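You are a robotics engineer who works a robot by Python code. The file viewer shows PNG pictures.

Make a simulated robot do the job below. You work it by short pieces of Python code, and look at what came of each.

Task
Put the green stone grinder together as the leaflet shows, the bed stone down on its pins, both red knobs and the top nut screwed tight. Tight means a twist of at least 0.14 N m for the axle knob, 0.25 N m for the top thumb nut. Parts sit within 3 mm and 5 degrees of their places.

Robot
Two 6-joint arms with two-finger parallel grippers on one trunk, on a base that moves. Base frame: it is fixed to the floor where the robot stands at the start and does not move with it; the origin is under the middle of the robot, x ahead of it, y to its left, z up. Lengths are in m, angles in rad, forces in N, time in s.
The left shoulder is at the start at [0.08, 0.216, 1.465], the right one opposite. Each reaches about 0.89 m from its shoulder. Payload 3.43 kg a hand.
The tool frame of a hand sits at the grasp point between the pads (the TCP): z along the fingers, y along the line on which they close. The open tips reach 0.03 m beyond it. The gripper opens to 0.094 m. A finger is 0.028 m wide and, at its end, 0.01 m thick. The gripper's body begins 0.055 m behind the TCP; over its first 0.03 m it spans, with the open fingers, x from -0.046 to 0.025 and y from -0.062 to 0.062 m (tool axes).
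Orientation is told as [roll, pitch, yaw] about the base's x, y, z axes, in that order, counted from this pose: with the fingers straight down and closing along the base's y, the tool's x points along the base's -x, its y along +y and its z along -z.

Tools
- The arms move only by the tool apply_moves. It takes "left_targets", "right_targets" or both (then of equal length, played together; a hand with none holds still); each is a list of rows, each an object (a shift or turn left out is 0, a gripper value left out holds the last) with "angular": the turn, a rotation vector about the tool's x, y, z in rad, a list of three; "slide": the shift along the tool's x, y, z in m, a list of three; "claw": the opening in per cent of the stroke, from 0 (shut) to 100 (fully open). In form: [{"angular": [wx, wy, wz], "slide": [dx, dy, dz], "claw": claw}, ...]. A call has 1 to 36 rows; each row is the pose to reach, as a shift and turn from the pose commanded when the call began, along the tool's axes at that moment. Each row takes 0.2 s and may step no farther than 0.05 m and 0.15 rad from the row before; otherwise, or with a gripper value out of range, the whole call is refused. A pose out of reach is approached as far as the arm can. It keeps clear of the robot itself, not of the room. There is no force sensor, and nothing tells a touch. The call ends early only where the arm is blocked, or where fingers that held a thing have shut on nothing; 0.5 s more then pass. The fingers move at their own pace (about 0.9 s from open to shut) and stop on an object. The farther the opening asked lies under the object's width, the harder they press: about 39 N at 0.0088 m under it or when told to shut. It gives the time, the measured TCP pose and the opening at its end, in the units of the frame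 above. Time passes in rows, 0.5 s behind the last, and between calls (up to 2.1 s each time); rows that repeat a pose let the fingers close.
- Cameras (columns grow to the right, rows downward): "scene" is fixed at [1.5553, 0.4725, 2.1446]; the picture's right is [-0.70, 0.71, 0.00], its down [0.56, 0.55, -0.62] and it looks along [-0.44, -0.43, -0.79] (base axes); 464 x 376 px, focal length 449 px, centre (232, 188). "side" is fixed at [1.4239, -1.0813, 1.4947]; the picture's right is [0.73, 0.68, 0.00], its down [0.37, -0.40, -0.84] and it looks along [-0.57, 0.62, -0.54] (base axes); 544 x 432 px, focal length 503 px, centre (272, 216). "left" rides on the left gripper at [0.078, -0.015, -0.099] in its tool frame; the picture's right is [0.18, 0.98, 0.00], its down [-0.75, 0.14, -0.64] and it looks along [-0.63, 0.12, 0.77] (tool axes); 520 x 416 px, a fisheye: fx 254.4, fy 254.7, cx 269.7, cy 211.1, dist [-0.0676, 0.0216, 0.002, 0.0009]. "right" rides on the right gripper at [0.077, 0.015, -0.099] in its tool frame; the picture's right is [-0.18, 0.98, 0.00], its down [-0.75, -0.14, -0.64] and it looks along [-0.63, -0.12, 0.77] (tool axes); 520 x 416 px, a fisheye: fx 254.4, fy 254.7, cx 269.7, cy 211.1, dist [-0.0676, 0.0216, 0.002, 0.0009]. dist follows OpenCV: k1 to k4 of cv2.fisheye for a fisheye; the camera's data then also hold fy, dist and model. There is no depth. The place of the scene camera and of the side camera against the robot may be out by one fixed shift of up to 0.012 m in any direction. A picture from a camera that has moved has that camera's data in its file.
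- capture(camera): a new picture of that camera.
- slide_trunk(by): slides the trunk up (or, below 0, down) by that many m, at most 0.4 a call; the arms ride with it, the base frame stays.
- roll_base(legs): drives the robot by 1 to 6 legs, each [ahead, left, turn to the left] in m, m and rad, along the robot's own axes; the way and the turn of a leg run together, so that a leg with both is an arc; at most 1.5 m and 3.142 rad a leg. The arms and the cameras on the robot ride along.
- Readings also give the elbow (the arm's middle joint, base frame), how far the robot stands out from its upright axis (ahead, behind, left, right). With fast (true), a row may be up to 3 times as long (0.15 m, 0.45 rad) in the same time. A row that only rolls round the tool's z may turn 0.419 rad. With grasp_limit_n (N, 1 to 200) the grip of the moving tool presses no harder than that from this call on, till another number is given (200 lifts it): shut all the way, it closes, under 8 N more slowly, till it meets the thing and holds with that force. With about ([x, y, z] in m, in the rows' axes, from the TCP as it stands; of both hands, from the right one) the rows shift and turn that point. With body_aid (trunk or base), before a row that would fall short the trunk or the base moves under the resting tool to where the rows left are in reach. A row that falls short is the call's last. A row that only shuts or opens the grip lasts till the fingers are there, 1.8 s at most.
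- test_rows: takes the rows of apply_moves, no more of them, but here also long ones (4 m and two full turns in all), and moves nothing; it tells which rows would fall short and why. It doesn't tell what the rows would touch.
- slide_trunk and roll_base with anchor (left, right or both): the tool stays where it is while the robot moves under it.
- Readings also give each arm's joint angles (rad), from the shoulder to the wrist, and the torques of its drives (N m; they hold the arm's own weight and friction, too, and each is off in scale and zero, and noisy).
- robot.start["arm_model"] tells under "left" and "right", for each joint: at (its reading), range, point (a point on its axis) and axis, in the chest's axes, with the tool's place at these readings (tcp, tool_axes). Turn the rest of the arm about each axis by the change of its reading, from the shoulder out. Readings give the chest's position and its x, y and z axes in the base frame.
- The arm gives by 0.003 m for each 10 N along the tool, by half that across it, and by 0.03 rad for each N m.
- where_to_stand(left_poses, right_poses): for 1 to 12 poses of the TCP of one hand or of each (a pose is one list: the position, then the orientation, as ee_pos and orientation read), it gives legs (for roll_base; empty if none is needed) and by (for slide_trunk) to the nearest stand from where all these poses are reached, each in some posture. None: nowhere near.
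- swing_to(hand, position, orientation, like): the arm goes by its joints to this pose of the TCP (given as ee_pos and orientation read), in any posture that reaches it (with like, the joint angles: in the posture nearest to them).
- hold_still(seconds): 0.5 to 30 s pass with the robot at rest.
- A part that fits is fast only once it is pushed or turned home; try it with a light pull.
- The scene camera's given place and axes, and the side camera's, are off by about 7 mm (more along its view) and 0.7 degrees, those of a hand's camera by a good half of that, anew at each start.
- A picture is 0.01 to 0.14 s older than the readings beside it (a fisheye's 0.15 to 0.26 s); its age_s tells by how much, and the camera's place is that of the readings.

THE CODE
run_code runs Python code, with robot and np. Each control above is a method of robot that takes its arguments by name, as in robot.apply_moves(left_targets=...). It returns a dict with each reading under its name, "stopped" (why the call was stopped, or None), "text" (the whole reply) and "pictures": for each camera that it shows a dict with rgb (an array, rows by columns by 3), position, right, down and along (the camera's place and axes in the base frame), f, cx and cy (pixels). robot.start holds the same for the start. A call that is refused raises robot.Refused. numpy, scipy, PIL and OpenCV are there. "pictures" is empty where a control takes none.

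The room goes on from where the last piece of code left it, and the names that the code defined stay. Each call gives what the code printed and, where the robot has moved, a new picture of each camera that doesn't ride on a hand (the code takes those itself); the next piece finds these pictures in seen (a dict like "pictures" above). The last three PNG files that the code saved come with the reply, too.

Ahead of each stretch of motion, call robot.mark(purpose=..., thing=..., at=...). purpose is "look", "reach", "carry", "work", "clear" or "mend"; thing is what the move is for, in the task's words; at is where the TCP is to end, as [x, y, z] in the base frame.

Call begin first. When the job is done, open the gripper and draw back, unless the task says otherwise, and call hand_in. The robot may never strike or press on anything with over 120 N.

Request:
begin()

```text
The code runs in /workdir/runs/start0.
clock: 0.0
left_ee_pos: [0.5358, 0.0886, 0.9994]
left_orientation: [-0.002, -0.001, 0.001]
left_opening: 0.094
left_joint angles: [-0.271, 0.354, 0.0, 1.543, 0.0, -1.899, 0.271]
left_joint torques: [-1.87, 14.0, -0.98, 7.58, -0.07, -0.03, 0.02]
left_elbow: [0.2346, 0.1735, 1.1358]
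right_ee_pos: [0.3373, -0.3137, 1.0001]
right_orientation: [-0.001, -0.004, 0.001]
right_opening: 0.094
right_joint angles: [0.368, -0.18, 0.0, 2.194, 0.0, -2.011, -0.367]
right_joint torques: [-0.24, 5.0, -0.15, 6.27, 0.01, 0.05, 0.01]
right_elbow: [0.0551, -0.2053, 1.104]
trunk travel left (down, up): [-0.796, 0.044]
robot x, y, heading: [0.0, -0.0017, 0.002]
stands out: [0.583, 0.332, 0.304, 0.376]
chest position: [0.0007, 0.0004, 1.4635]
chest axes: [[1.0, 0.0, -0.0002], [0.0, 1.0, 0.0], [0.0002, 0.0, 1.0]]
at 0 s; pictures: scene, side
```

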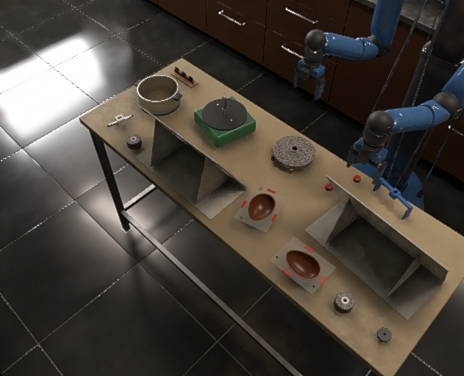

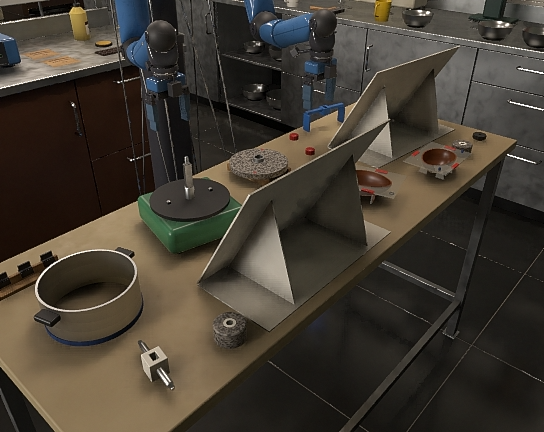

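```python
import cv2, json
from PIL import Image
print(robot.start.keys())
for k,v in robot.start.items():
    if k not in ('pictures',): print(k, v)
def save(p,name,scale=2,crop=None):
    im=p['rgb'] if isinstance(p,dict) else p
    if crop: im=im[crop[1]:crop[3],crop[0]:crop[2]]
    im=cv2.resize(im,None,fx=scale,fy=scale,interpolation=cv2.INTER_CUBIC)
    Image.fromarray(im).save(name)
L=robot.capture(camera='left'); R=robot.capture(camera='right')
print(L.keys()); print({k:v for k,v in L['pictures']['left'].items() if k!='rgb'})
save(L['pictures']['left'],'l.png'); save(R['pictures']['right'],'r.png')
save(robot.start['pictures']['scene'],'s.png',3)
```

```text
dict_keys(['stopped', 'text', 'clock', 'left_ee_pos', 'left_orientation', 'left_opening', 'left_joint angles', 'left_joint torques', 'left_elbow', 'right_ee_pos', 'right_orientation', 'right_opening', 'right_joint angles', 'right_joint torques', 'right_elbow', 'trunk travel left (down, up)', 'robot x, y, heading', 'stands out', 'chest position', 'chest axes', 'pictures', 'arm_model'])
stopped None
text clock: 0.0
left_ee_pos: [0.5358, 0.0886, 0.9994]
left_orientation: [-0.002, -0.001, 0.001]
left_opening: 0.094
left_joint angles: [-0.271, 0.354, 0.0, 1.543, 0.0, -1.899, 0.271]
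left_joint torques: [-1.87, 14.0, -0.98, 7.58, -0.07, -0.03, 0.02]
left_elbow: [0.2346, 0.1735, 1.1358]
right_ee_pos: [0.3373, -0.3137, 1.0001]
right_orientation: [-0.001, -0.004, 0.001]
right_opening: 0.094
right_joint angles: [0.368, -0.18, 0.0, 2.194, 0.0, -2.011, -0.367]
right_joint torques: [-0.24, 5.0, -0.15, 6.27, 0.01, 0.05, 0.01]
right_elbow: [0.0551, -0.2053, 1.104]
trunk travel left (down, up): [-0.796, 0.044]
robot x, y, heading: [0.0, -0.0017, 0.002]
stands out: [0.583, 0.332, 0.304, 0.376]
chest position: [0.0007, 0.0004, 1.4635]
chest axes: [[1.0, 0.0, -0.0002], [0.0, 1.0, 0.0], [0.0002, 0.0, 1.0]]
clock 0.0
left_ee_pos [0.5358, 0.0886, 0.9994]
left_orientation [-0.002, -0.001, 0.001]
left_opening 0.094
left_joint angles [-0.271, 0.354, 0.0, 1.543, 0.0, -1.899, 0.271]
left_joint torques [-1.87, 14.0, -0.98, 7.58, -0.07, -0.03, 0.02]
left_elbow [0.2346, 0.1735, 1.1358]
right_ee_pos [0.3373, -0.3137, 1.0001]
right_orientation [-0.001, -0.004, 0.001]
right_opening 0.094
right_joint angles [0.368, -0.18, 0.0, 2.194, 0.0, -2.011, -0.367]
right_joint torques [-0.24, 5.0, -0.15, 6.27, 0.01, 0.05, 0.01]
right_elbow [0.0551, -0.2053, 1.104]
trunk travel left (down, up) [-0.796, 0.044]
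robot x, y, heading [0.0, -0.0017, 0.002]
stands out [0.583, 0.332, 0.304, 0.376]
chest position [0.0007, 0.0004, 1.4635]
chest axes [[1.0, 0.0, -0.0002], [0.0, 1.0, 0.0], [0.0002, 0.0, 1.0]]
arm_model {'left': {'at': [-0.27018, 0.355, 0.0, 1.54322, 0.0, -1.89805, 0.27018], 'range': [[-1.8675, 1.8675], [-1.15192, 2.16421], [0.0, 0.0], [0.03491, 2.56563], [-2.86234, 2.86234], [-2.00713, 2.00713], [-3.00197, 3.00197]], 'point': [[0.0797, 0.2157, 0.1021], [0.0797, 0.2157, 0.0002], [0.1162, 0.2056, -0.1017], [0.2346, 0.1728, -0.3267], [0.3388, 0.1439, -0.3291], [0.5359, 0.0894, -0.2596], [0.5359, 0.0894, -0.3296]], 'axis': [[-0.0002, 0.0, 1.0], [-0.2669, -0.9637, 0.0], [0.0, 0.0, 0.0], [-0.2669, -0.9637, 0.0], [-0.9125, 0.2527, -0.3217], [-0.2669, -0.9637, -0.0001], [-0.0002, 0.0, 1.0]], 'slides': [False, False, False, False, False, False, False], 'tcp': [0.5359, 0.0894, -0.4646], 'tool_axes': [[-1.0, 0.0, -0.0002], [0.0, 1.0, 0.0], [0.0002, 0.0, -1.0]]}, 'right': {'at': [0.36757, -0.18047, 0.0, 2.1937, 0.00052, -2.00992, -0.36704], 'range': [[-1.8675, 1.8675], [-1.15192, 2.16421], [0.0, 0.0], [0.03491, 2.56563], [-2.86234, 2.86234], [-2.00713, 2.00713], [-3.00197, 3.00197]], 'point': [[0.0797, -0.2156, 0.1021], [0.0797, -0.2156, 0.0002], [0.0615, -0.2086, -0.1067], [0.0531, -0.2053, -0.363], [0.1536, -0.244, -0.3529], [0.3357, -0.3141, -0.2604], [0.3359, -0.3142, -0.3304]], 'axis': [[0.0002, 0.0, -1.0], [-0.3594, -0.9332, 0.0], [0.0, 0.0, 0.0], [-0.3594, -0.9332, 0.0], [0.8432, -0.3247, 0.4284], [-0.3591, -0.9333, -0.0006], [0.0035, -0.0007, -1.0]], 'slides': [False, False, False, False, False, False, False], 'tcp': [0.3364, -0.3143, -0.4654], 'tool_axes': [[-1.0, 0.0003, -0.0035], [0.0003, 1.0, -0.0007], [0.0035, -0.0007, -1.0]]}}
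dict_keys(['stopped', 'text', 'taken', 'pictures'])
{'position': array([0.4584, 0.0749, 1.0987]), 'right': array([-0.1845,  0.9828,  0.    ]), 'down': array([0.7536, 0.1414, 0.642 ]), 'along': array([ 0.6309,  0.1185, -0.7667]), 'f': 254.4, 'cx': 269.7, 'cy': 211.1, 'fy': 254.7, 'dist': array([-0.0676,  0.0216,  0.002 ,  0.0009]), 'model': 'fisheye', 'age_s': 0.242}
at 0 s; pictures: l.png, r.png, s.png
```

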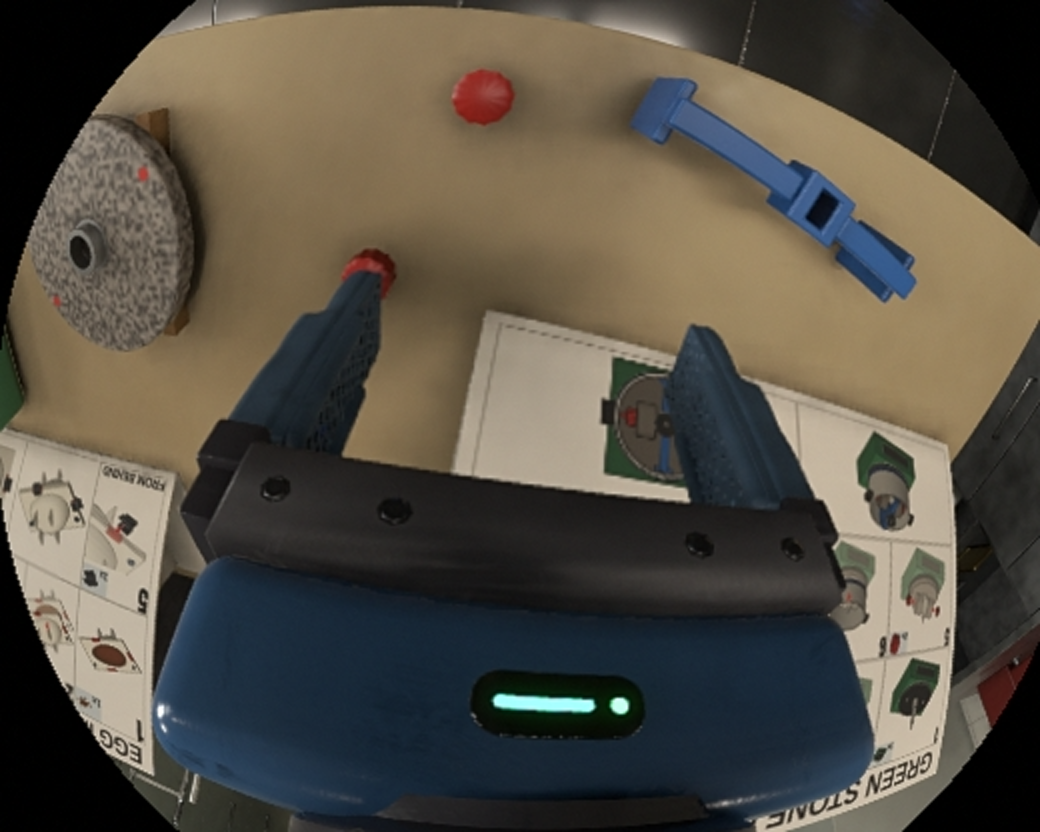

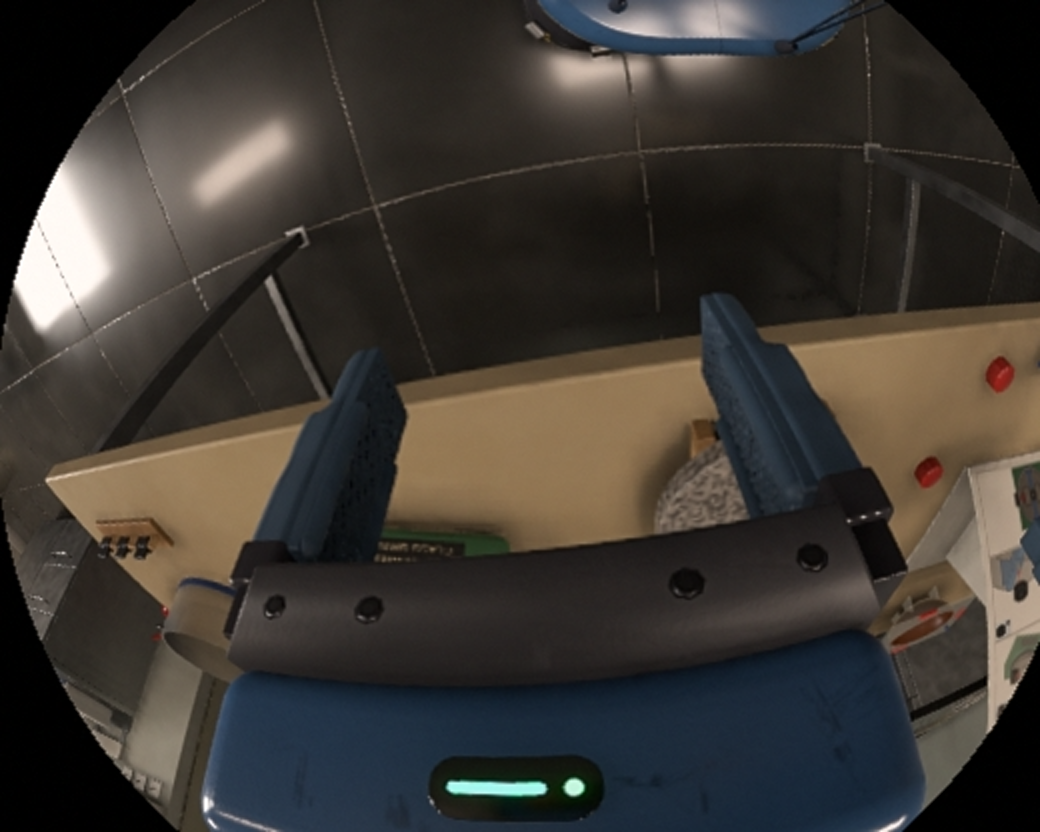

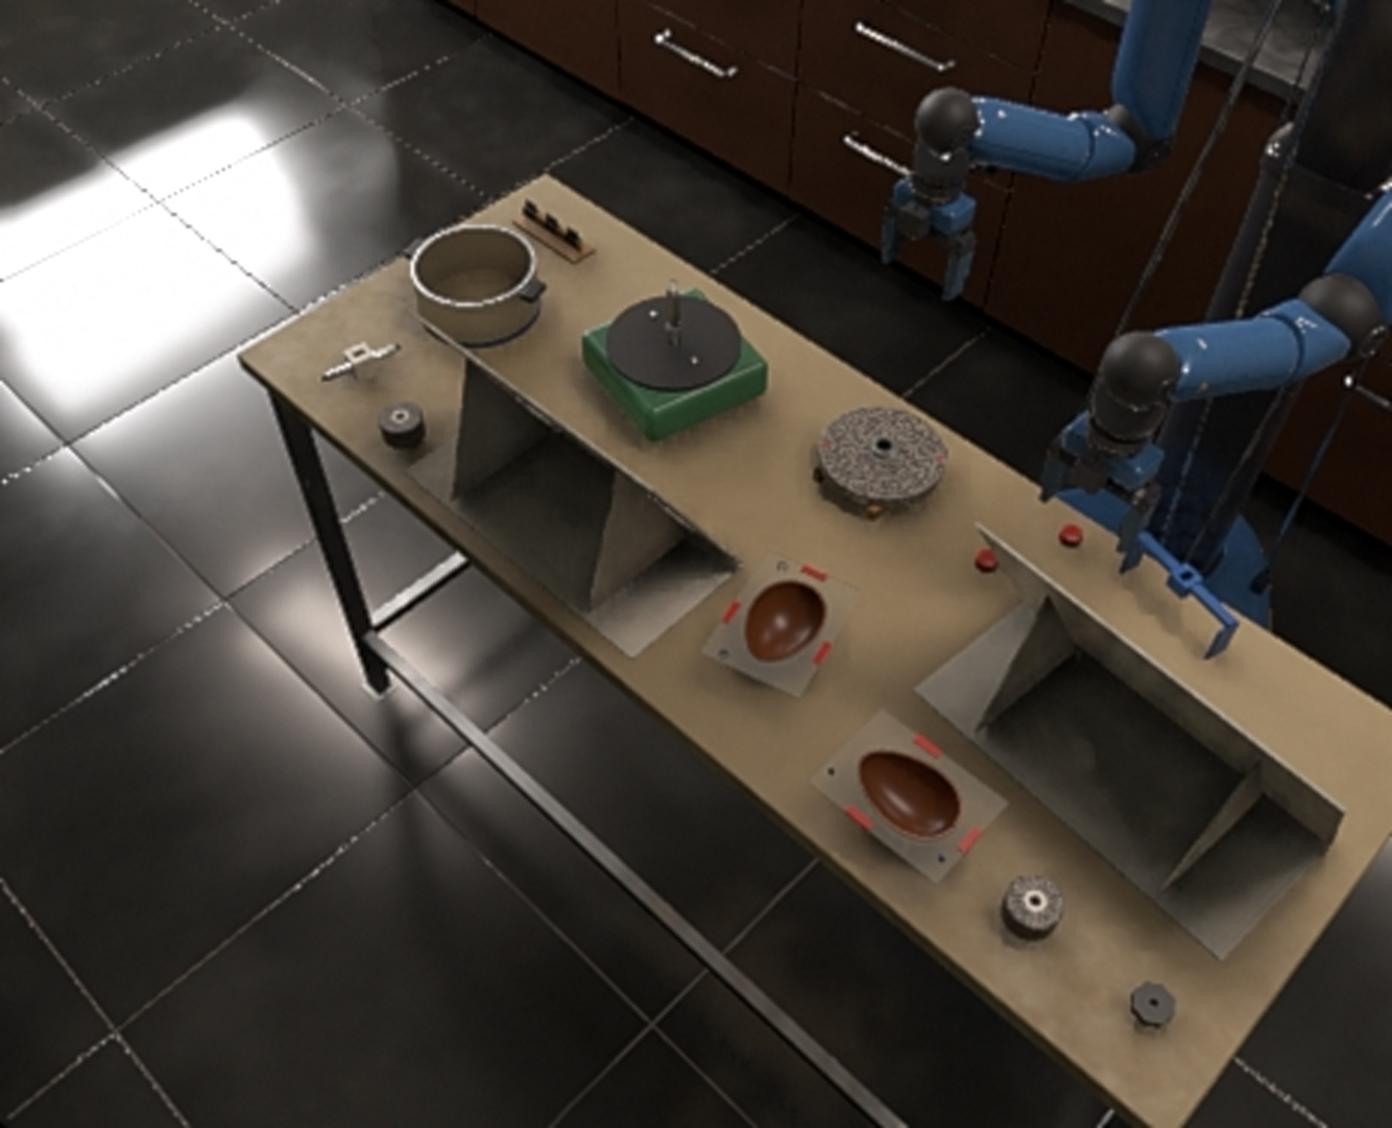

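```python
from scipy.spatial.transform import Rotation as Rot
S0=robot.start['pictures']['scene']; D0=robot.start['pictures']['side']
L0=L['pictures']['left']; R0=R['pictures']['right']
for p in (S0,D0): print({k:v for k,v in p.items() if k!='rgb'})
def camR(p): return np.stack([p['right'],p['down'],p['along']],1).astype(float)
def ray(p,u,v):
    if p.get('model')=='fisheye':
        K=np.array([[p['f'],0,p['cx']],[0,p['fy'],p['cy']],[0,0,1]])
        xd=(u-p['cx'])/p['f']; yd=(v-p['cy'])/p['fy']; td=np.hypot(xd,yd); t=td; k=p['dist']
        for i in range(20):
            f=t*(1+k[0]*t**2+k[1]*t**4+k[2]*t**6+k[3]*t**8)-td
            t-=f/(1+3*k[0]*t**2+5*k[1]*t**4+7*k[2]*t**6+9*k[3]*t**8)
        d=np.array([np.sin(t)*xd/max(td,1e-9),np.sin(t)*yd/max(td,1e-9),np.cos(t)])
    else:
        d=np.array([(u-p['cx'])/p['f'],(v-p['cy'])/p['f'],1.])
    d=camR(p)@d
    return np.array(p['position'],float),d/np.linalg.norm(d)
def proj(p,X):
    X=np.atleast_2d(X); c=(X-np.array(p['position']))@camR(p)
    if p.get('model')=='fisheye':
        r=np.hypot(c[:,0],c[:,1]); t=np.arctan2(r,c[:,2]); k=p['dist']
        td=t*(1+k[0]*t**2+k[1]*t**4+k[2]*t**6+k[3]*t**8); r=np.maximum(r,1e-12)
        return np.stack([p['cx']+p['f']*td*c[:,0]/r,p['cy']+p['fy']*td*c[:,1]/r],1)
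    return np.stack([p['cx']+p['f']*c[:,0]/c[:,2],p['cy']+p['f']*c[:,1]/c[:,2]],1)
def onz(p,u,v,z):
    o,d=ray(p,u,v); return o+d*(z-o[2])/d[2]
def tri(*obs):
    A=np.zeros((3,3));b=np.zeros(3); rs=[ray(*o) for o in obs]
    for o,d in rs:
        M=np.eye(3)-np.outer(d,d);A+=M;b+=M@o
    X=np.linalg.solve(A,b)
    return X,[float(np.linalg.norm(np.cross(X-o,d))) for o,d in rs]
def zoom(p,name,crop,scale=6,grid=10):
    im=p['rgb'] if isinstance(p,dict) else p
    x0,y0,x1,y1=crop
    im=cv2.resize(np.ascontiguousarray(im[y0:y1,x0:x1]),None,fx=scale,fy=scale,interpolation=cv2.INTER_CUBIC)
    if grid:
        for x in range((x0//grid+1)*grid,x1,grid):
            X=int((x-x0+.5)*scale); cv2.line(im,(X,0),(X,8),(255,255,0),1); cv2.putText(im,str(x),(X-10,20),0,.35,(255,255,0),1)
        for y in range((y0//grid+1)*grid,y1,grid):
            Y=int((y-y0+.5)*scale); cv2.line(im,(0,Y),(8,Y),(255,255,0),1); cv2.putText(im,str(y),(10,Y+4),0,.35,(255,255,0),1)
    Image.fromarray(im).save(name); return im
np.set_printoptions(precision=4,suppress=True)
def avg(cam,n=8):
    ps=[robot.capture(camera=cam)['pictures'][cam] for i in range(n)]
    p=dict(ps[0]); p['rgb']=np.mean([q['rgb'] for q in ps],0).round().astype(np.uint8)
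    print(cam,'noise',np.std(ps[0]['rgb'].astype(float)-ps[-1]['rgb']))
    return p
Da=avg('side',3); Sa=avg('scene',3)
zoom(Da,'d1.png',(0,130,290,420),4,20); zoom(Da,'d2.png',(220,60,520,230),5,20)
```

```text
{'position': array([1.5553, 0.4725, 2.1446]), 'right': array([-0.7022,  0.7119,  0.    ]), 'down': array([ 0.5608,  0.5532, -0.616 ]), 'along': array([-0.4386, -0.4326, -0.7877]), 'f': 449.1, 'cx': 232.0, 'cy': 188.0, 'age_s': 0.101}
{'position': array([ 1.4239, -1.0813,  1.4947]), 'right': array([0.7319, 0.6814, 0.    ]), 'down': array([ 0.3688, -0.3962, -0.8408]), 'along': array([-0.5729,  0.6154, -0.5413]), 'f': 503.2, 'cx': 272.0, 'cy': 216.0, 'age_s': 0.104}
side noise 1.0822655577110878
scene noise 1.0693030003921107
at 0 s; pictures: d1.png, d2.png
```

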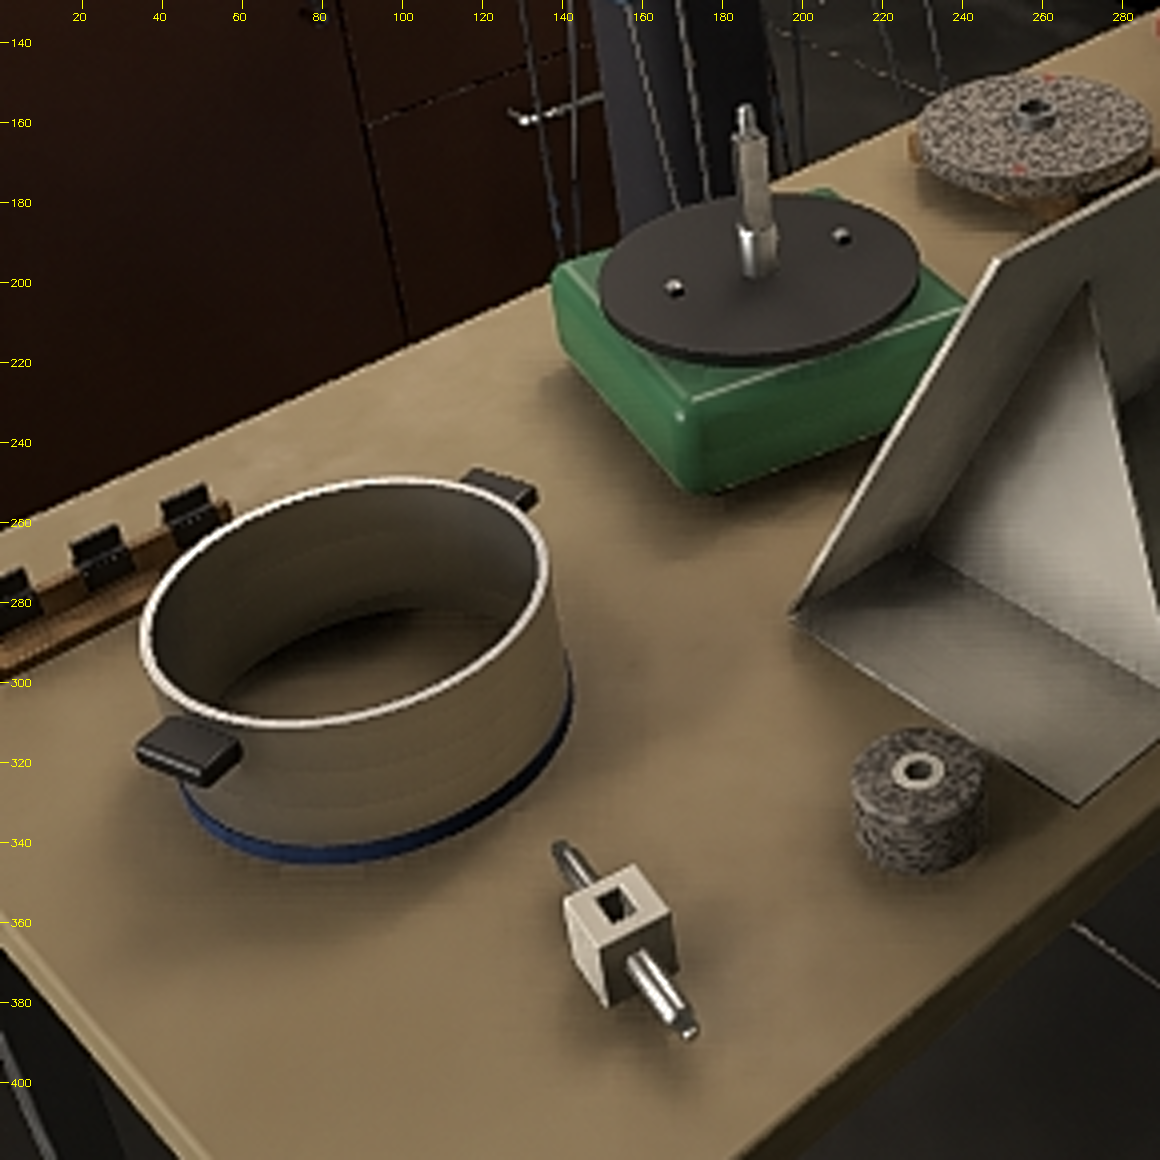

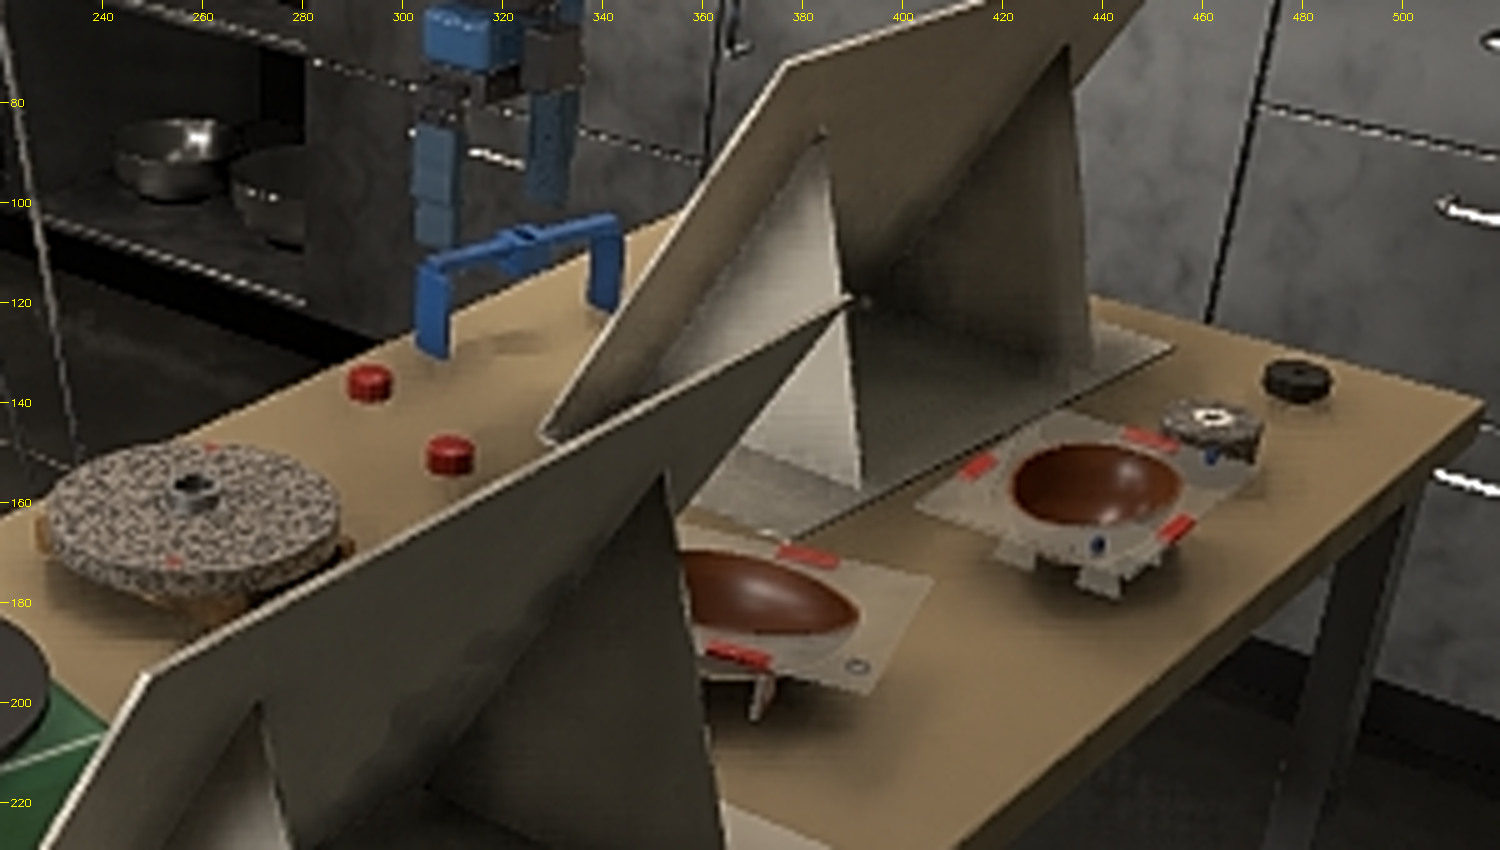

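```python
zoom(Sa,'s1.png',(70,50,270,200),7,10); zoom(Sa,'s2.png',(255,120,464,376),5,10); zoom(Da,'d3.png',(330,20,480,180),6,10)
```

```text
at 0 s; pictures: s1.png, s2.png, d3.png
```

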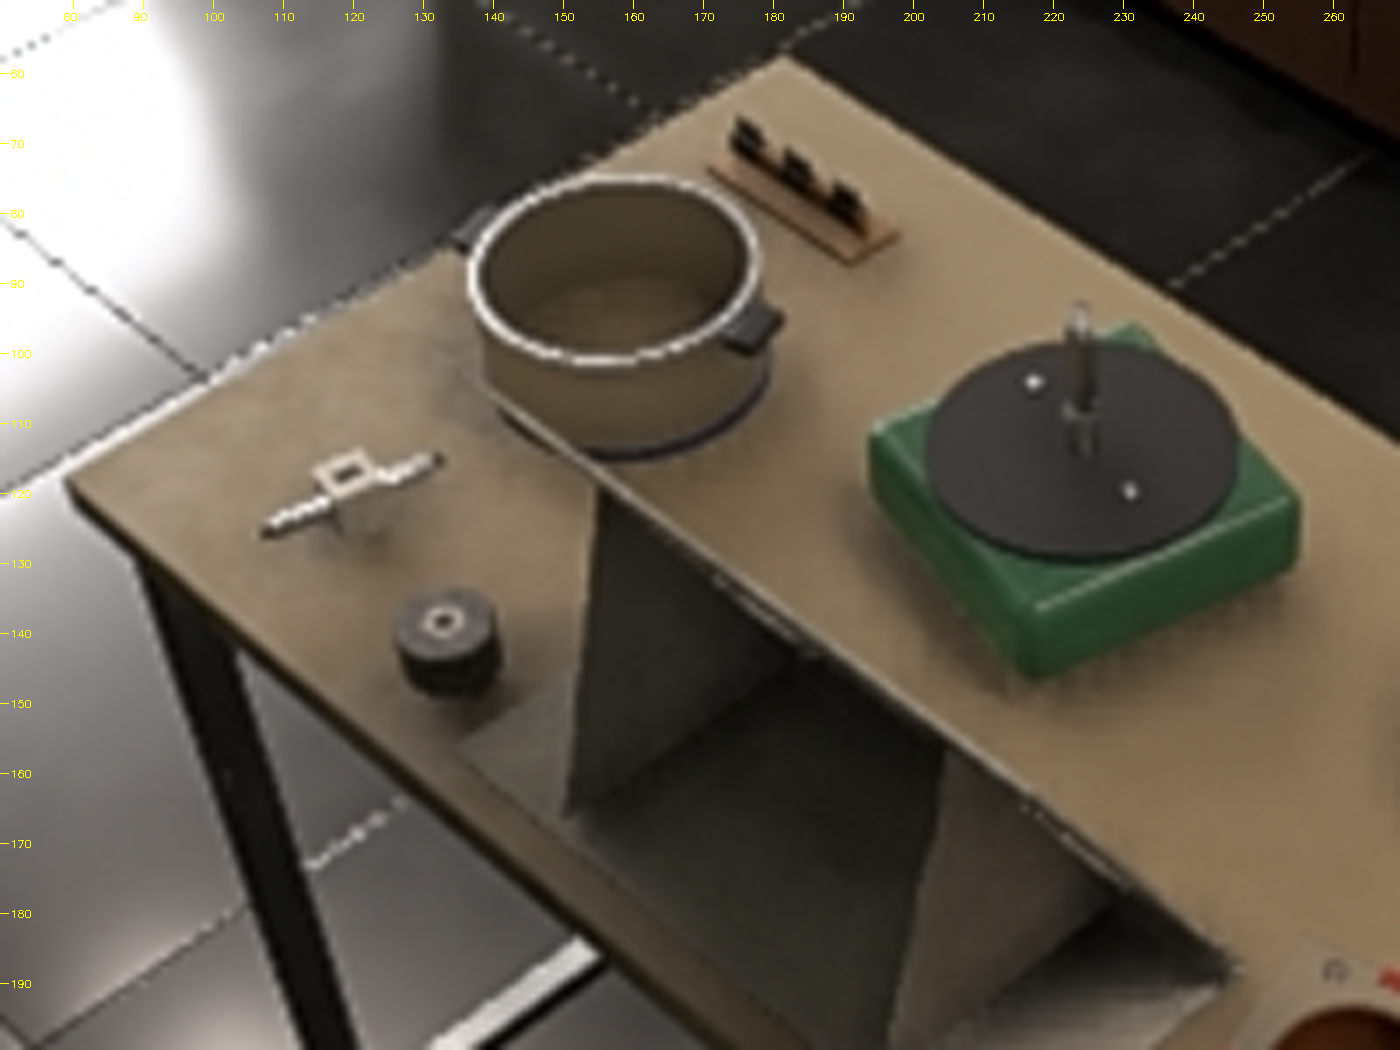

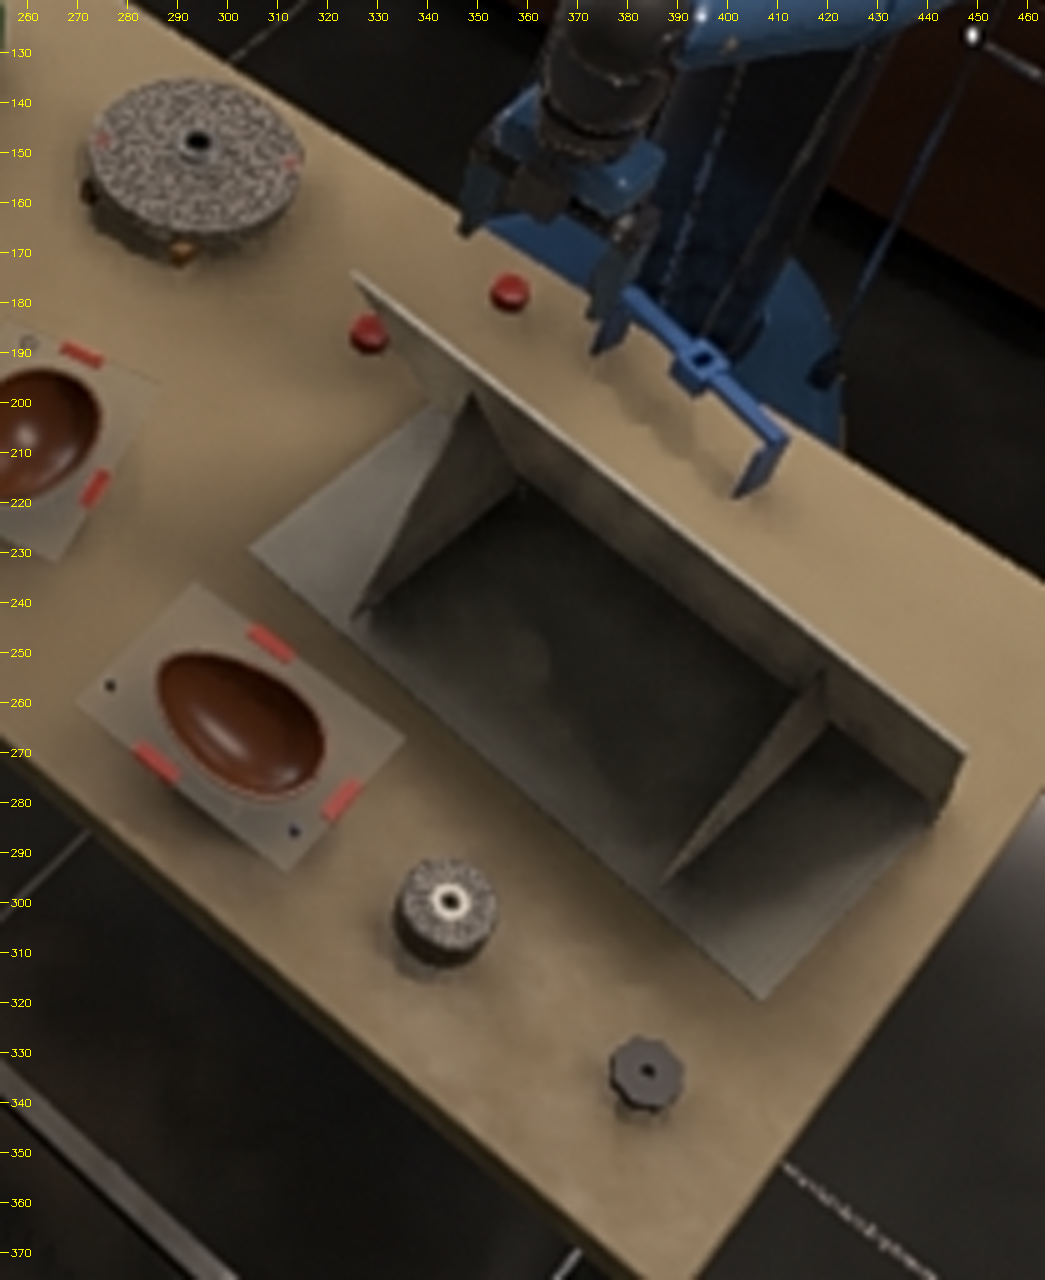

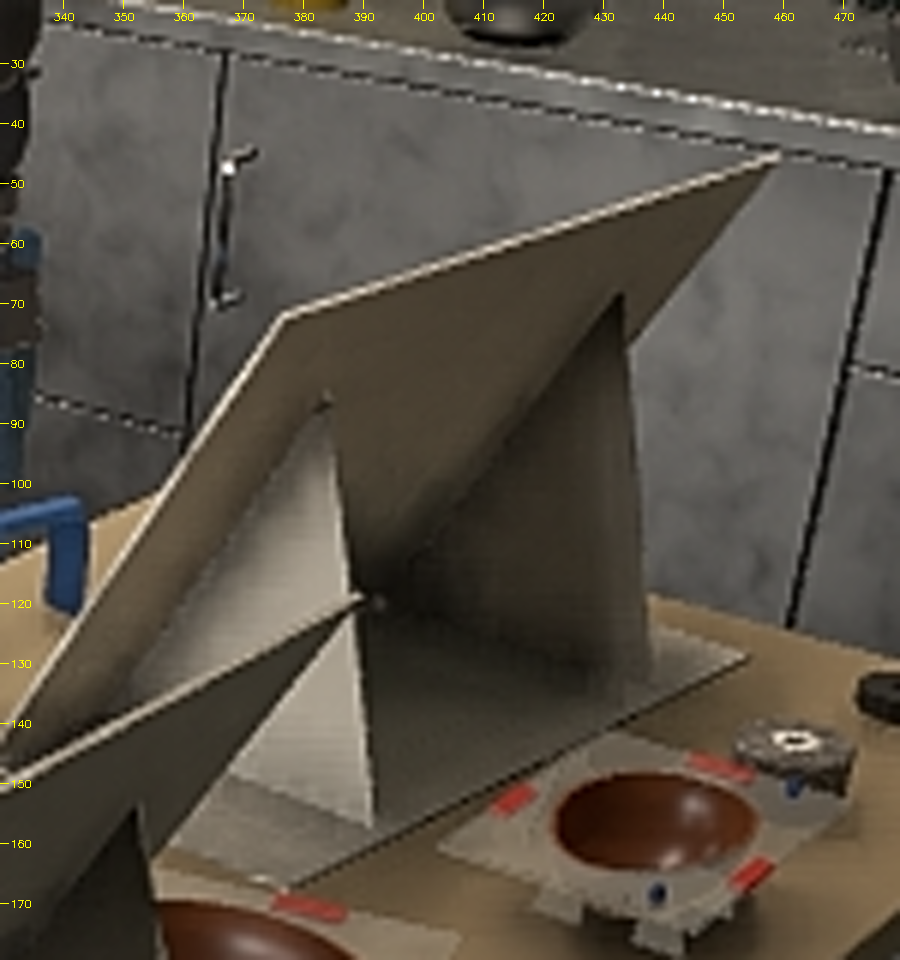

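```python
pts={'shaft_top':((223.8,93.5),(185.4,156.2)),'pinA':((217.2,104.0),(168,200.8)),'pinB':((231,119.5),(209.7,188)),
'stone_hub':((294.2,147.8),(257.8,156.3)),'dotA':((274.8,147.5),(254.3,171.8)),'dotB':((312.6,151.8),(261.7,149)),
'knob1':((356.6,177.3),(293.4,134.6)),'knob2':((328.3,185.6),(309.5,149)),'scraper':((395.2,191.2),(324,106.3)),
'rollerL':((344.5,299.8),(462,142.9)),'rollerR':((132.7,138.2),(229,322)),'nut':((384,333.7),(479,133.7)),
'axle':((119.2,117.2),(153,355.8)),'axleE1':((107.2,125.6),(171.5,387.5)),'axleE2':((132.6,115),(139,341)),
'lf_tr':((324.8,173.8),(376.8,72)),'lf_tl':((447.3,270.8),(459,45.5)),'lf_foot':((406.7,319.5),(454,129)),
'eg_tl':((246.5,188),(390,118.6)),'eg_tr':((136,103),(248.5,194.5)),'eg_foot':((134.5,156),(268.5,330.5))}
P={}
for k,(a,b) in pts.items():
    X,e=tri((Sa,*a),(Da,*b)); P[k]=X; print(k,X,np.round(e,4))
print(tri((Sa,356.6,177.3),(Da,293.4,134.6),(L0,241.5,48)))
for uv in [(243,155),(474,221)]: print(onz(L0,*uv,0.76))
```

```text
shaft_top [ 0.6219 -0.4917  1.0168] [0.0012 0.0012]
pinA [ 0.6107 -0.5432  0.924 ] [0.0001 0.0001]
pinB [ 0.6337 -0.4417  0.9224] [0.0008 0.0008]
stone_hub [ 0.5425 -0.1899  0.8817] [0.002 0.002]
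dotA [ 0.5869 -0.249   0.8725] [0.0018 0.0018]
dotB [ 0.5006 -0.1316  0.8706] [0.0016 0.0016]
knob1 [0.4633 0.0535 0.8439] [0.003 0.003]
knob2 [0.571  0.0027 0.8458] [0.0031 0.0031]
scraper [0.4652 0.2038 0.8972] [0.003 0.003]
rollerL [0.9037 0.313  0.8644] [0.005 0.005]
rollerR [ 0.9461 -0.6748  0.878 ] [0.0008 0.0008]
nut [0.8983 0.4557 0.8461] [0.0063 0.0063]
axle [ 0.9127 -0.8078  0.879 ] [0.0001 0.0001]
axleE1 [ 0.9695 -0.8183  0.8625] [0.001 0.001]
axleE2 [ 0.8558 -0.7971  0.8617] [0.0009 0.0009]
lf_tr [0.7357 0.0598 1.0998] [0.0014 0.0014]
lf_tl [0.7638 0.484  1.0916] [0.0053 0.0053]
lf_foot [0.8045 0.4804 0.8278] [0.0053 0.0053]
eg_tl [ 0.8967 -0.1037  1.0522] [0.0167 0.0167]
eg_tr [ 0.9353 -0.6079  1.0951] [0.0025 0.0025]
eg_foot [ 0.9865 -0.6208  0.8466] [0.0003 0.0003]
(array([0.4686, 0.0515, 0.8473]), [0.004114054083927208, 0.004990064880646072, 0.004055683370158435])
[0.637  0.0678 0.76  ]
[0.6748 0.6332 0.76  ]
at 0 s; pictures: none, as the robot has not moved
```

```python
from scipy.optimize import least_squares
from scipy.spatial.transform import Slerp
RT0=np.diag([-1.,1,-1])
def o2R(o): return Rot.from_euler('xyz',o).as_matrix()@RT0
def R2o(R): return Rot.from_matrix(R@RT0.T).as_euler('xyz')
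def rv(v): return Rot.from_rotvec(v).as_matrix()
def Rz(a): return rv([0,0,a])
def Ry(a): return rv([0,a,0])
def Rx(a): return rv([a,0,0])
def unit(v): v=np.array(v,float); return v/np.linalg.norm(v)
def Rzy(z,y):
    z=unit(z); y=np.array(y,float); y=unit(y-z*(y@z)); return np.stack([np.cross(y,z),y,z],1)
ST=dict(robot.start); AM=robot.start['arm_model']
def meas(h): return np.array(ST[h+'_ee_pos'],float),o2R(ST[h+'_orientation'])
CMD={h:meas(h) for h in('left','right')}
def fk(h,q,full=False):
    m=AM[h]; R=np.eye(3); t=np.zeros(3); pts=[]
    for i in range(7):
        p=np.array(m['point'][i]); pts.append(R@p+t)
        if i==2: continue
        Ri=rv(unit(m['axis'][i])*(q[i]-m['at'][i])); t=t+R@(p-Ri@p); R=R@Ri
    out=(R@np.array(m['tcp'])+t, R@np.array(m['tool_axes']).T)
    return out+(np.array(pts),) if full else out
def chest(): return np.array(ST['chest position'],float),np.array(ST['chest axes'],float).T
IDX=[0,1,3,4,5,6]
def ik(h,p,R,q0=None,ch=None):
    cp,cR=ch if ch is not None else chest()
    pl=cR.T@(np.array(p)-cp); Rl=cR.T@R
    q0=np.array(ST[h+'_joint angles'] if q0 is None else q0,float); rg=np.array(AM[h]['range'])[IDX]
    def f(x):
        q=np.zeros(7); q[IDX]=x; a,b=fk(h,q)
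        return np.r_[a-pl,0.2*Rot.from_matrix(b@Rl.T).as_rotvec()]
    r=least_squares(f,np.clip(q0[IDX],rg[:,0]+1e-4,rg[:,1]-1e-4),bounds=(rg[:,0],rg[:,1]),max_nfev=60)
    q=np.zeros(7); q[IDX]=r.x
    return q,float(np.linalg.norm(r.fun))
def upd(r,show=True):
    for k,v in r.items():
        if k!='pictures': ST[k]=v
    if r.get('stopped'): print('STOPPED:',r['stopped'])
    return r
def status(hs=('left','right')):
    for h in ([hs] if isinstance(hs,str) else hs):
        p,R=meas(h); cp,cR=CMD[h]
        print(h,'p',p,'o',ST[h+'_orientation'],'open',ST[h+'_opening'],'| err mm',np.round((p-cp)*1000,1),'rot',np.round(Rot.from_matrix(R@cR.T).as_rotvec(),3))
        print('   q',ST[h+'_joint angles'],'tau',ST[h+'_joint torques'])
    print('t',ST['clock'],'base',ST['robot x, y, heading'],'chest',ST['chest position'])
def torows(h,poses):
    p0,R0=CMD[h]; rows=[]
    for ps in poses:
        p,R=ps[0],ps[1]
        r={'slide':[float(x) for x in R0.T@(np.array(p)-p0)],'angular':[float(x) for x in Rot.from_matrix(R0.T@R).as_rotvec()]}
        if len(ps)>2 and ps[2] is not None: r['claw']=float(np.clip(ps[2]/0.094*100,0,100))
        rows.append(r)
    return rows
def path(h,wps,ds=0.04,da=0.13,blend=0.03,n=None,start=None,ease=True,open0=None):
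    # wps: (p,R[,opening]); rounded corners, eased ends
    p0,R0=start if start is not None else CMD[h]
    Pp=[np.array(p0,float)]; Rr=[R0]; anyc=any(len(w)>2 and w[2] is not None for w in wps); C=[ST[h+'_opening'] if open0 is None else open0]
    for w in wps:
        Pp.append(np.array(w[0],float)); Rr.append(w[1] if len(w)>1 and w[1] is not None else Rr[-1]); C.append(w[2] if len(w)>2 and w[2] is not None else C[-1])
    seg=[max(np.linalg.norm(Pp[i+1]-Pp[i])/ds,Rot.from_matrix(Rr[i].T@Rr[i+1]).magnitude()/da,1e-3) for i in range(len(wps))]
    T=np.r_[0,np.cumsum(seg)]; sl=Slerp(T,Rot.from_matrix(np.array(Rr))); Pp=np.array(Pp)
    def pos(t): return np.array([np.interp(t,T,Pp[:,k]) for k in range(3)])
    N=n or int(np.ceil(T[-1]+(1.0 if ease and T[-1]>1 else 0)))
    w=np.ones(N)
    if ease and N>2: w[0]=w[-1]=0.5
    ts=np.cumsum(w)/w.sum()*T[-1]; out=[]
    for t in ts:
        t=min(t,T[-1]); b=min(blend/ds,t,T[-1]-t)
        p=np.mean([pos(t+s) for s in np.linspace(-b,b,9)],0)
        out.append((p,sl(t).as_matrix(),float(np.interp(t,T,C)) if anyc else None))
    return out
def play(left=None,right=None,**kw):
    d={h:list(v) for h,v in(('left',left),('right',right)) if v}
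    N=max(len(v) for v in d.values())
    for h in d: d[h]+= [d[h][-1]]*(N-len(d[h]))
    k=int(np.ceil(N/36)); m=int(np.ceil(N/k))
    for i in range(0,N,m):
        r=robot.apply_moves(**{h+'_targets':torows(h,v[i:i+m]) for h,v in d.items()},**kw); upd(r)
        for h,v in d.items(): CMD[h]=(np.array(v[i:i+m][-1][0]),v[i:i+m][-1][1])
        if r.get('stopped'):
            print(r['text'])
            for h in d: CMD[h]=meas(h)
            break
    return r
def test(h,poses):
    if len(poses)>36: poses=[poses[i] for i in np.linspace(0,len(poses)-1,36).round().astype(int)]
    return robot.test_rows(**{h+'_targets':torows(h,poses)})['text']
def chk(h,poses,q0=None,ch=None,v=True):
    q=q0; qs=[];es=[]
    for ps in poses:
        q,e=ik(h,ps[0],ps[1],q,ch); qs.append(q); es.append(e)
    qs=np.array(qs)
    if v: print(h,len(poses),'maxerr',round(max(es),4),'qmin',qs.min(0).round(2),'qmax',qs.max(0).round(2),'qend',qs[-1].round(2),'maxstep',np.abs(np.diff(qs,axis=0)).max().round(2) if len(qs)>1 else 0)
    return qs,es
def mark(purpose,thing,at): robot.mark(purpose=purpose,thing=thing,at=[float(x) for x in at])
def cap(c): return robot.capture(camera=c)['pictures'][c]
for h in('left','right'): print(fk(h,ST[h+'_joint angles'])[0]+chest()[0], meas(h)[0])
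Rl=Rz(-0.12)@Ry(-np.radians(42))@RT0; print(Rl)
pl=np.array([0.545,0.30,1.085])
pa=path('left',[(pl,Rl)]); chk('left',pa); print(test('left',pa))
```

```text
[0.5358 0.0896 0.9984] [0.5358 0.0886 0.9994]
[ 0.337  -0.3141  0.9983] [ 0.3373 -0.3137  1.0001]
[[-0.7378  0.1197  0.6643]
 [ 0.089   0.9928 -0.0801]
 [-0.6691  0.     -0.7431]]
left 7 maxerr 0.0 qmin [-0.24  0.04  0.    1.63 -0.02 -1.88 -0.36] qmax [ 0.3   0.31  0.    2.08  0.28 -1.44  0.23] qend [ 0.3   0.04  0.    2.08  0.28 -1.44 -0.36] maxstep 0.14
every row is in reach
at 0 s; pictures: scene, side
```

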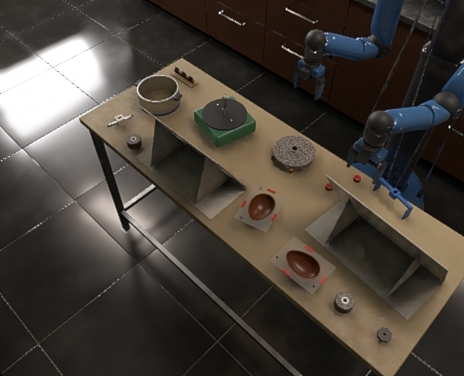

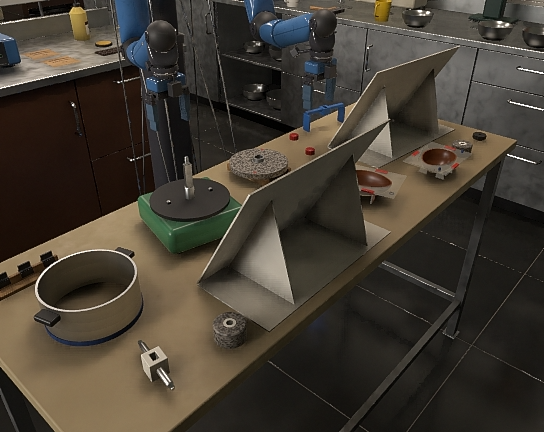

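```python
HC={}
for h,p in(('left',L0),('right',R0)):
    tp,tR=meas(h); HC[h]=(tR.T@(p['position']-tp),tR.T@camR(p)); print(HC[h])
def vcam(h,p,R):
    c=dict(L0 if h=='left' else R0); c['position']=p+R@HC[h][0]; M=R@HC[h][1]; c['right'],c['down'],c['along']=M.T; return c
bl=onz(L0,474,221,0.835); br=onz(L0,243,155,0.835); print(bl,br)
LF=np.array([P['lf_tl'],P['lf_tr'],br,br+P['lf_tl']-P['lf_tr']])
def drawl(im,c,a,b,col=(255,0,0),s=1):
    uv=proj(c,np.linspace(a,b,20)); cv2.polylines(im,[((uv+.5)*s-.5).round().astype(np.int32)],False,col,1)
ims=[]
for pos,pit,yaw in [([0.55,0.29,1.07],45,-0.15),([0.585,0.29,1.105],58,-0.1)]:
    Rl=Rz(-0.065)@Ry(-np.radians(pit))@RT0@Rz(0.185)
    c=vcam('left',np.array(pos),Rl); im=L0['rgb'].copy()
    for i in range(4): drawl(im,c,LF[i],LF[(i+1)%4])
    for f in(0.1,0.35,0.6): drawl(im,c,LF[0]*(1-f)+LF[3]*f,LF[1]*(1-f)+LF[2]*f)
    ims.append(im); print(c['position'])
save(np.hstack(ims),'a.png',1)
```

```text
(array([ 0.0773, -0.0138, -0.0993]), array([[ 0.1835, -0.7544, -0.6303],
       [ 0.983 ,  0.1394,  0.1194],
       [-0.0021, -0.6415,  0.7671]]))
(array([ 0.079 ,  0.0131, -0.0979]), array([[-0.187 , -0.7538, -0.6299],
       [ 0.9824, -0.1425, -0.1211],
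       [ 0.0016, -0.6414,  0.7671]]))
[0.6269 0.5096 0.835 ] [0.5974 0.0694 0.835 ]
[0.4245 0.2988 1.0847]
[0.4594 0.2988 1.091 ]
at 0 s; pictures: a.png
```

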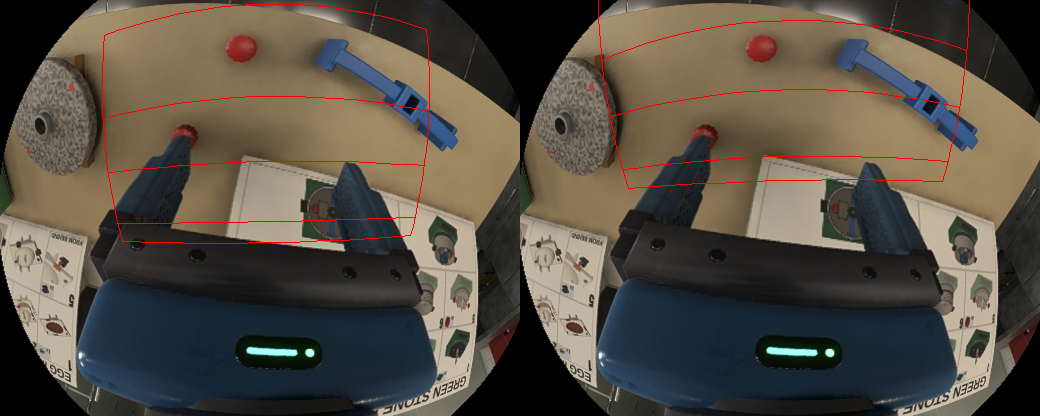

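```python
def rect(p,o,ex,ey,W,H,res):
    xs,ys=np.meshgrid(np.arange(int(W/res))*res,np.arange(int(H/res))*res)
    X=o+xs.reshape(-1,1)*ex+ys.reshape(-1,1)*ey; uv=proj(p,X).astype(np.float32)
    return cv2.remap(p['rgb'],uv[:,0].reshape(xs.shape),uv[:,1].reshape(xs.shape),cv2.INTER_CUBIC)
Rl=Rz(-0.065)@Ry(-np.radians(47))@RT0@Rz(0.185); pl=np.array([0.56,0.29,1.06])
pa=path('left',[(pl,Rl)]); chk('left',pa)
mark('look','leaflet',pl); play(left=pa); status('left')
L1=avg('left',4); save(L1['rgb'][::-1,::-1].copy(),'a.png',3)
```

```text
left 8 maxerr 0.0 qmin [-0.25 -0.    0.    1.61 -0.04 -1.87 -0.49] qmax [ 0.25  0.32  0.    2.    0.24 -1.21  0.23] qend [ 0.25 -0.    0.    2.    0.24 -1.21 -0.49] maxstep 0.13
left p [0.56   0.2907 1.0607] o [0.199, -0.797, -0.339] open 0.094 | err mm [0.  0.7 0.7] rot [ 0.004  0.004 -0.003]
   q [0.251, 0.003, 0.0, 1.997, 0.246, -1.218, -0.497] tau [-2.43, 9.55, -1.66, 7.45, 0.21, 1.08, 0.03]
t 2.0 base [0.0, -0.0017, 0.002] chest [0.0004, 0.0006, 1.4635]
left noise 5.700961003962261
at 2 s; pictures: scene, side, a.png
```

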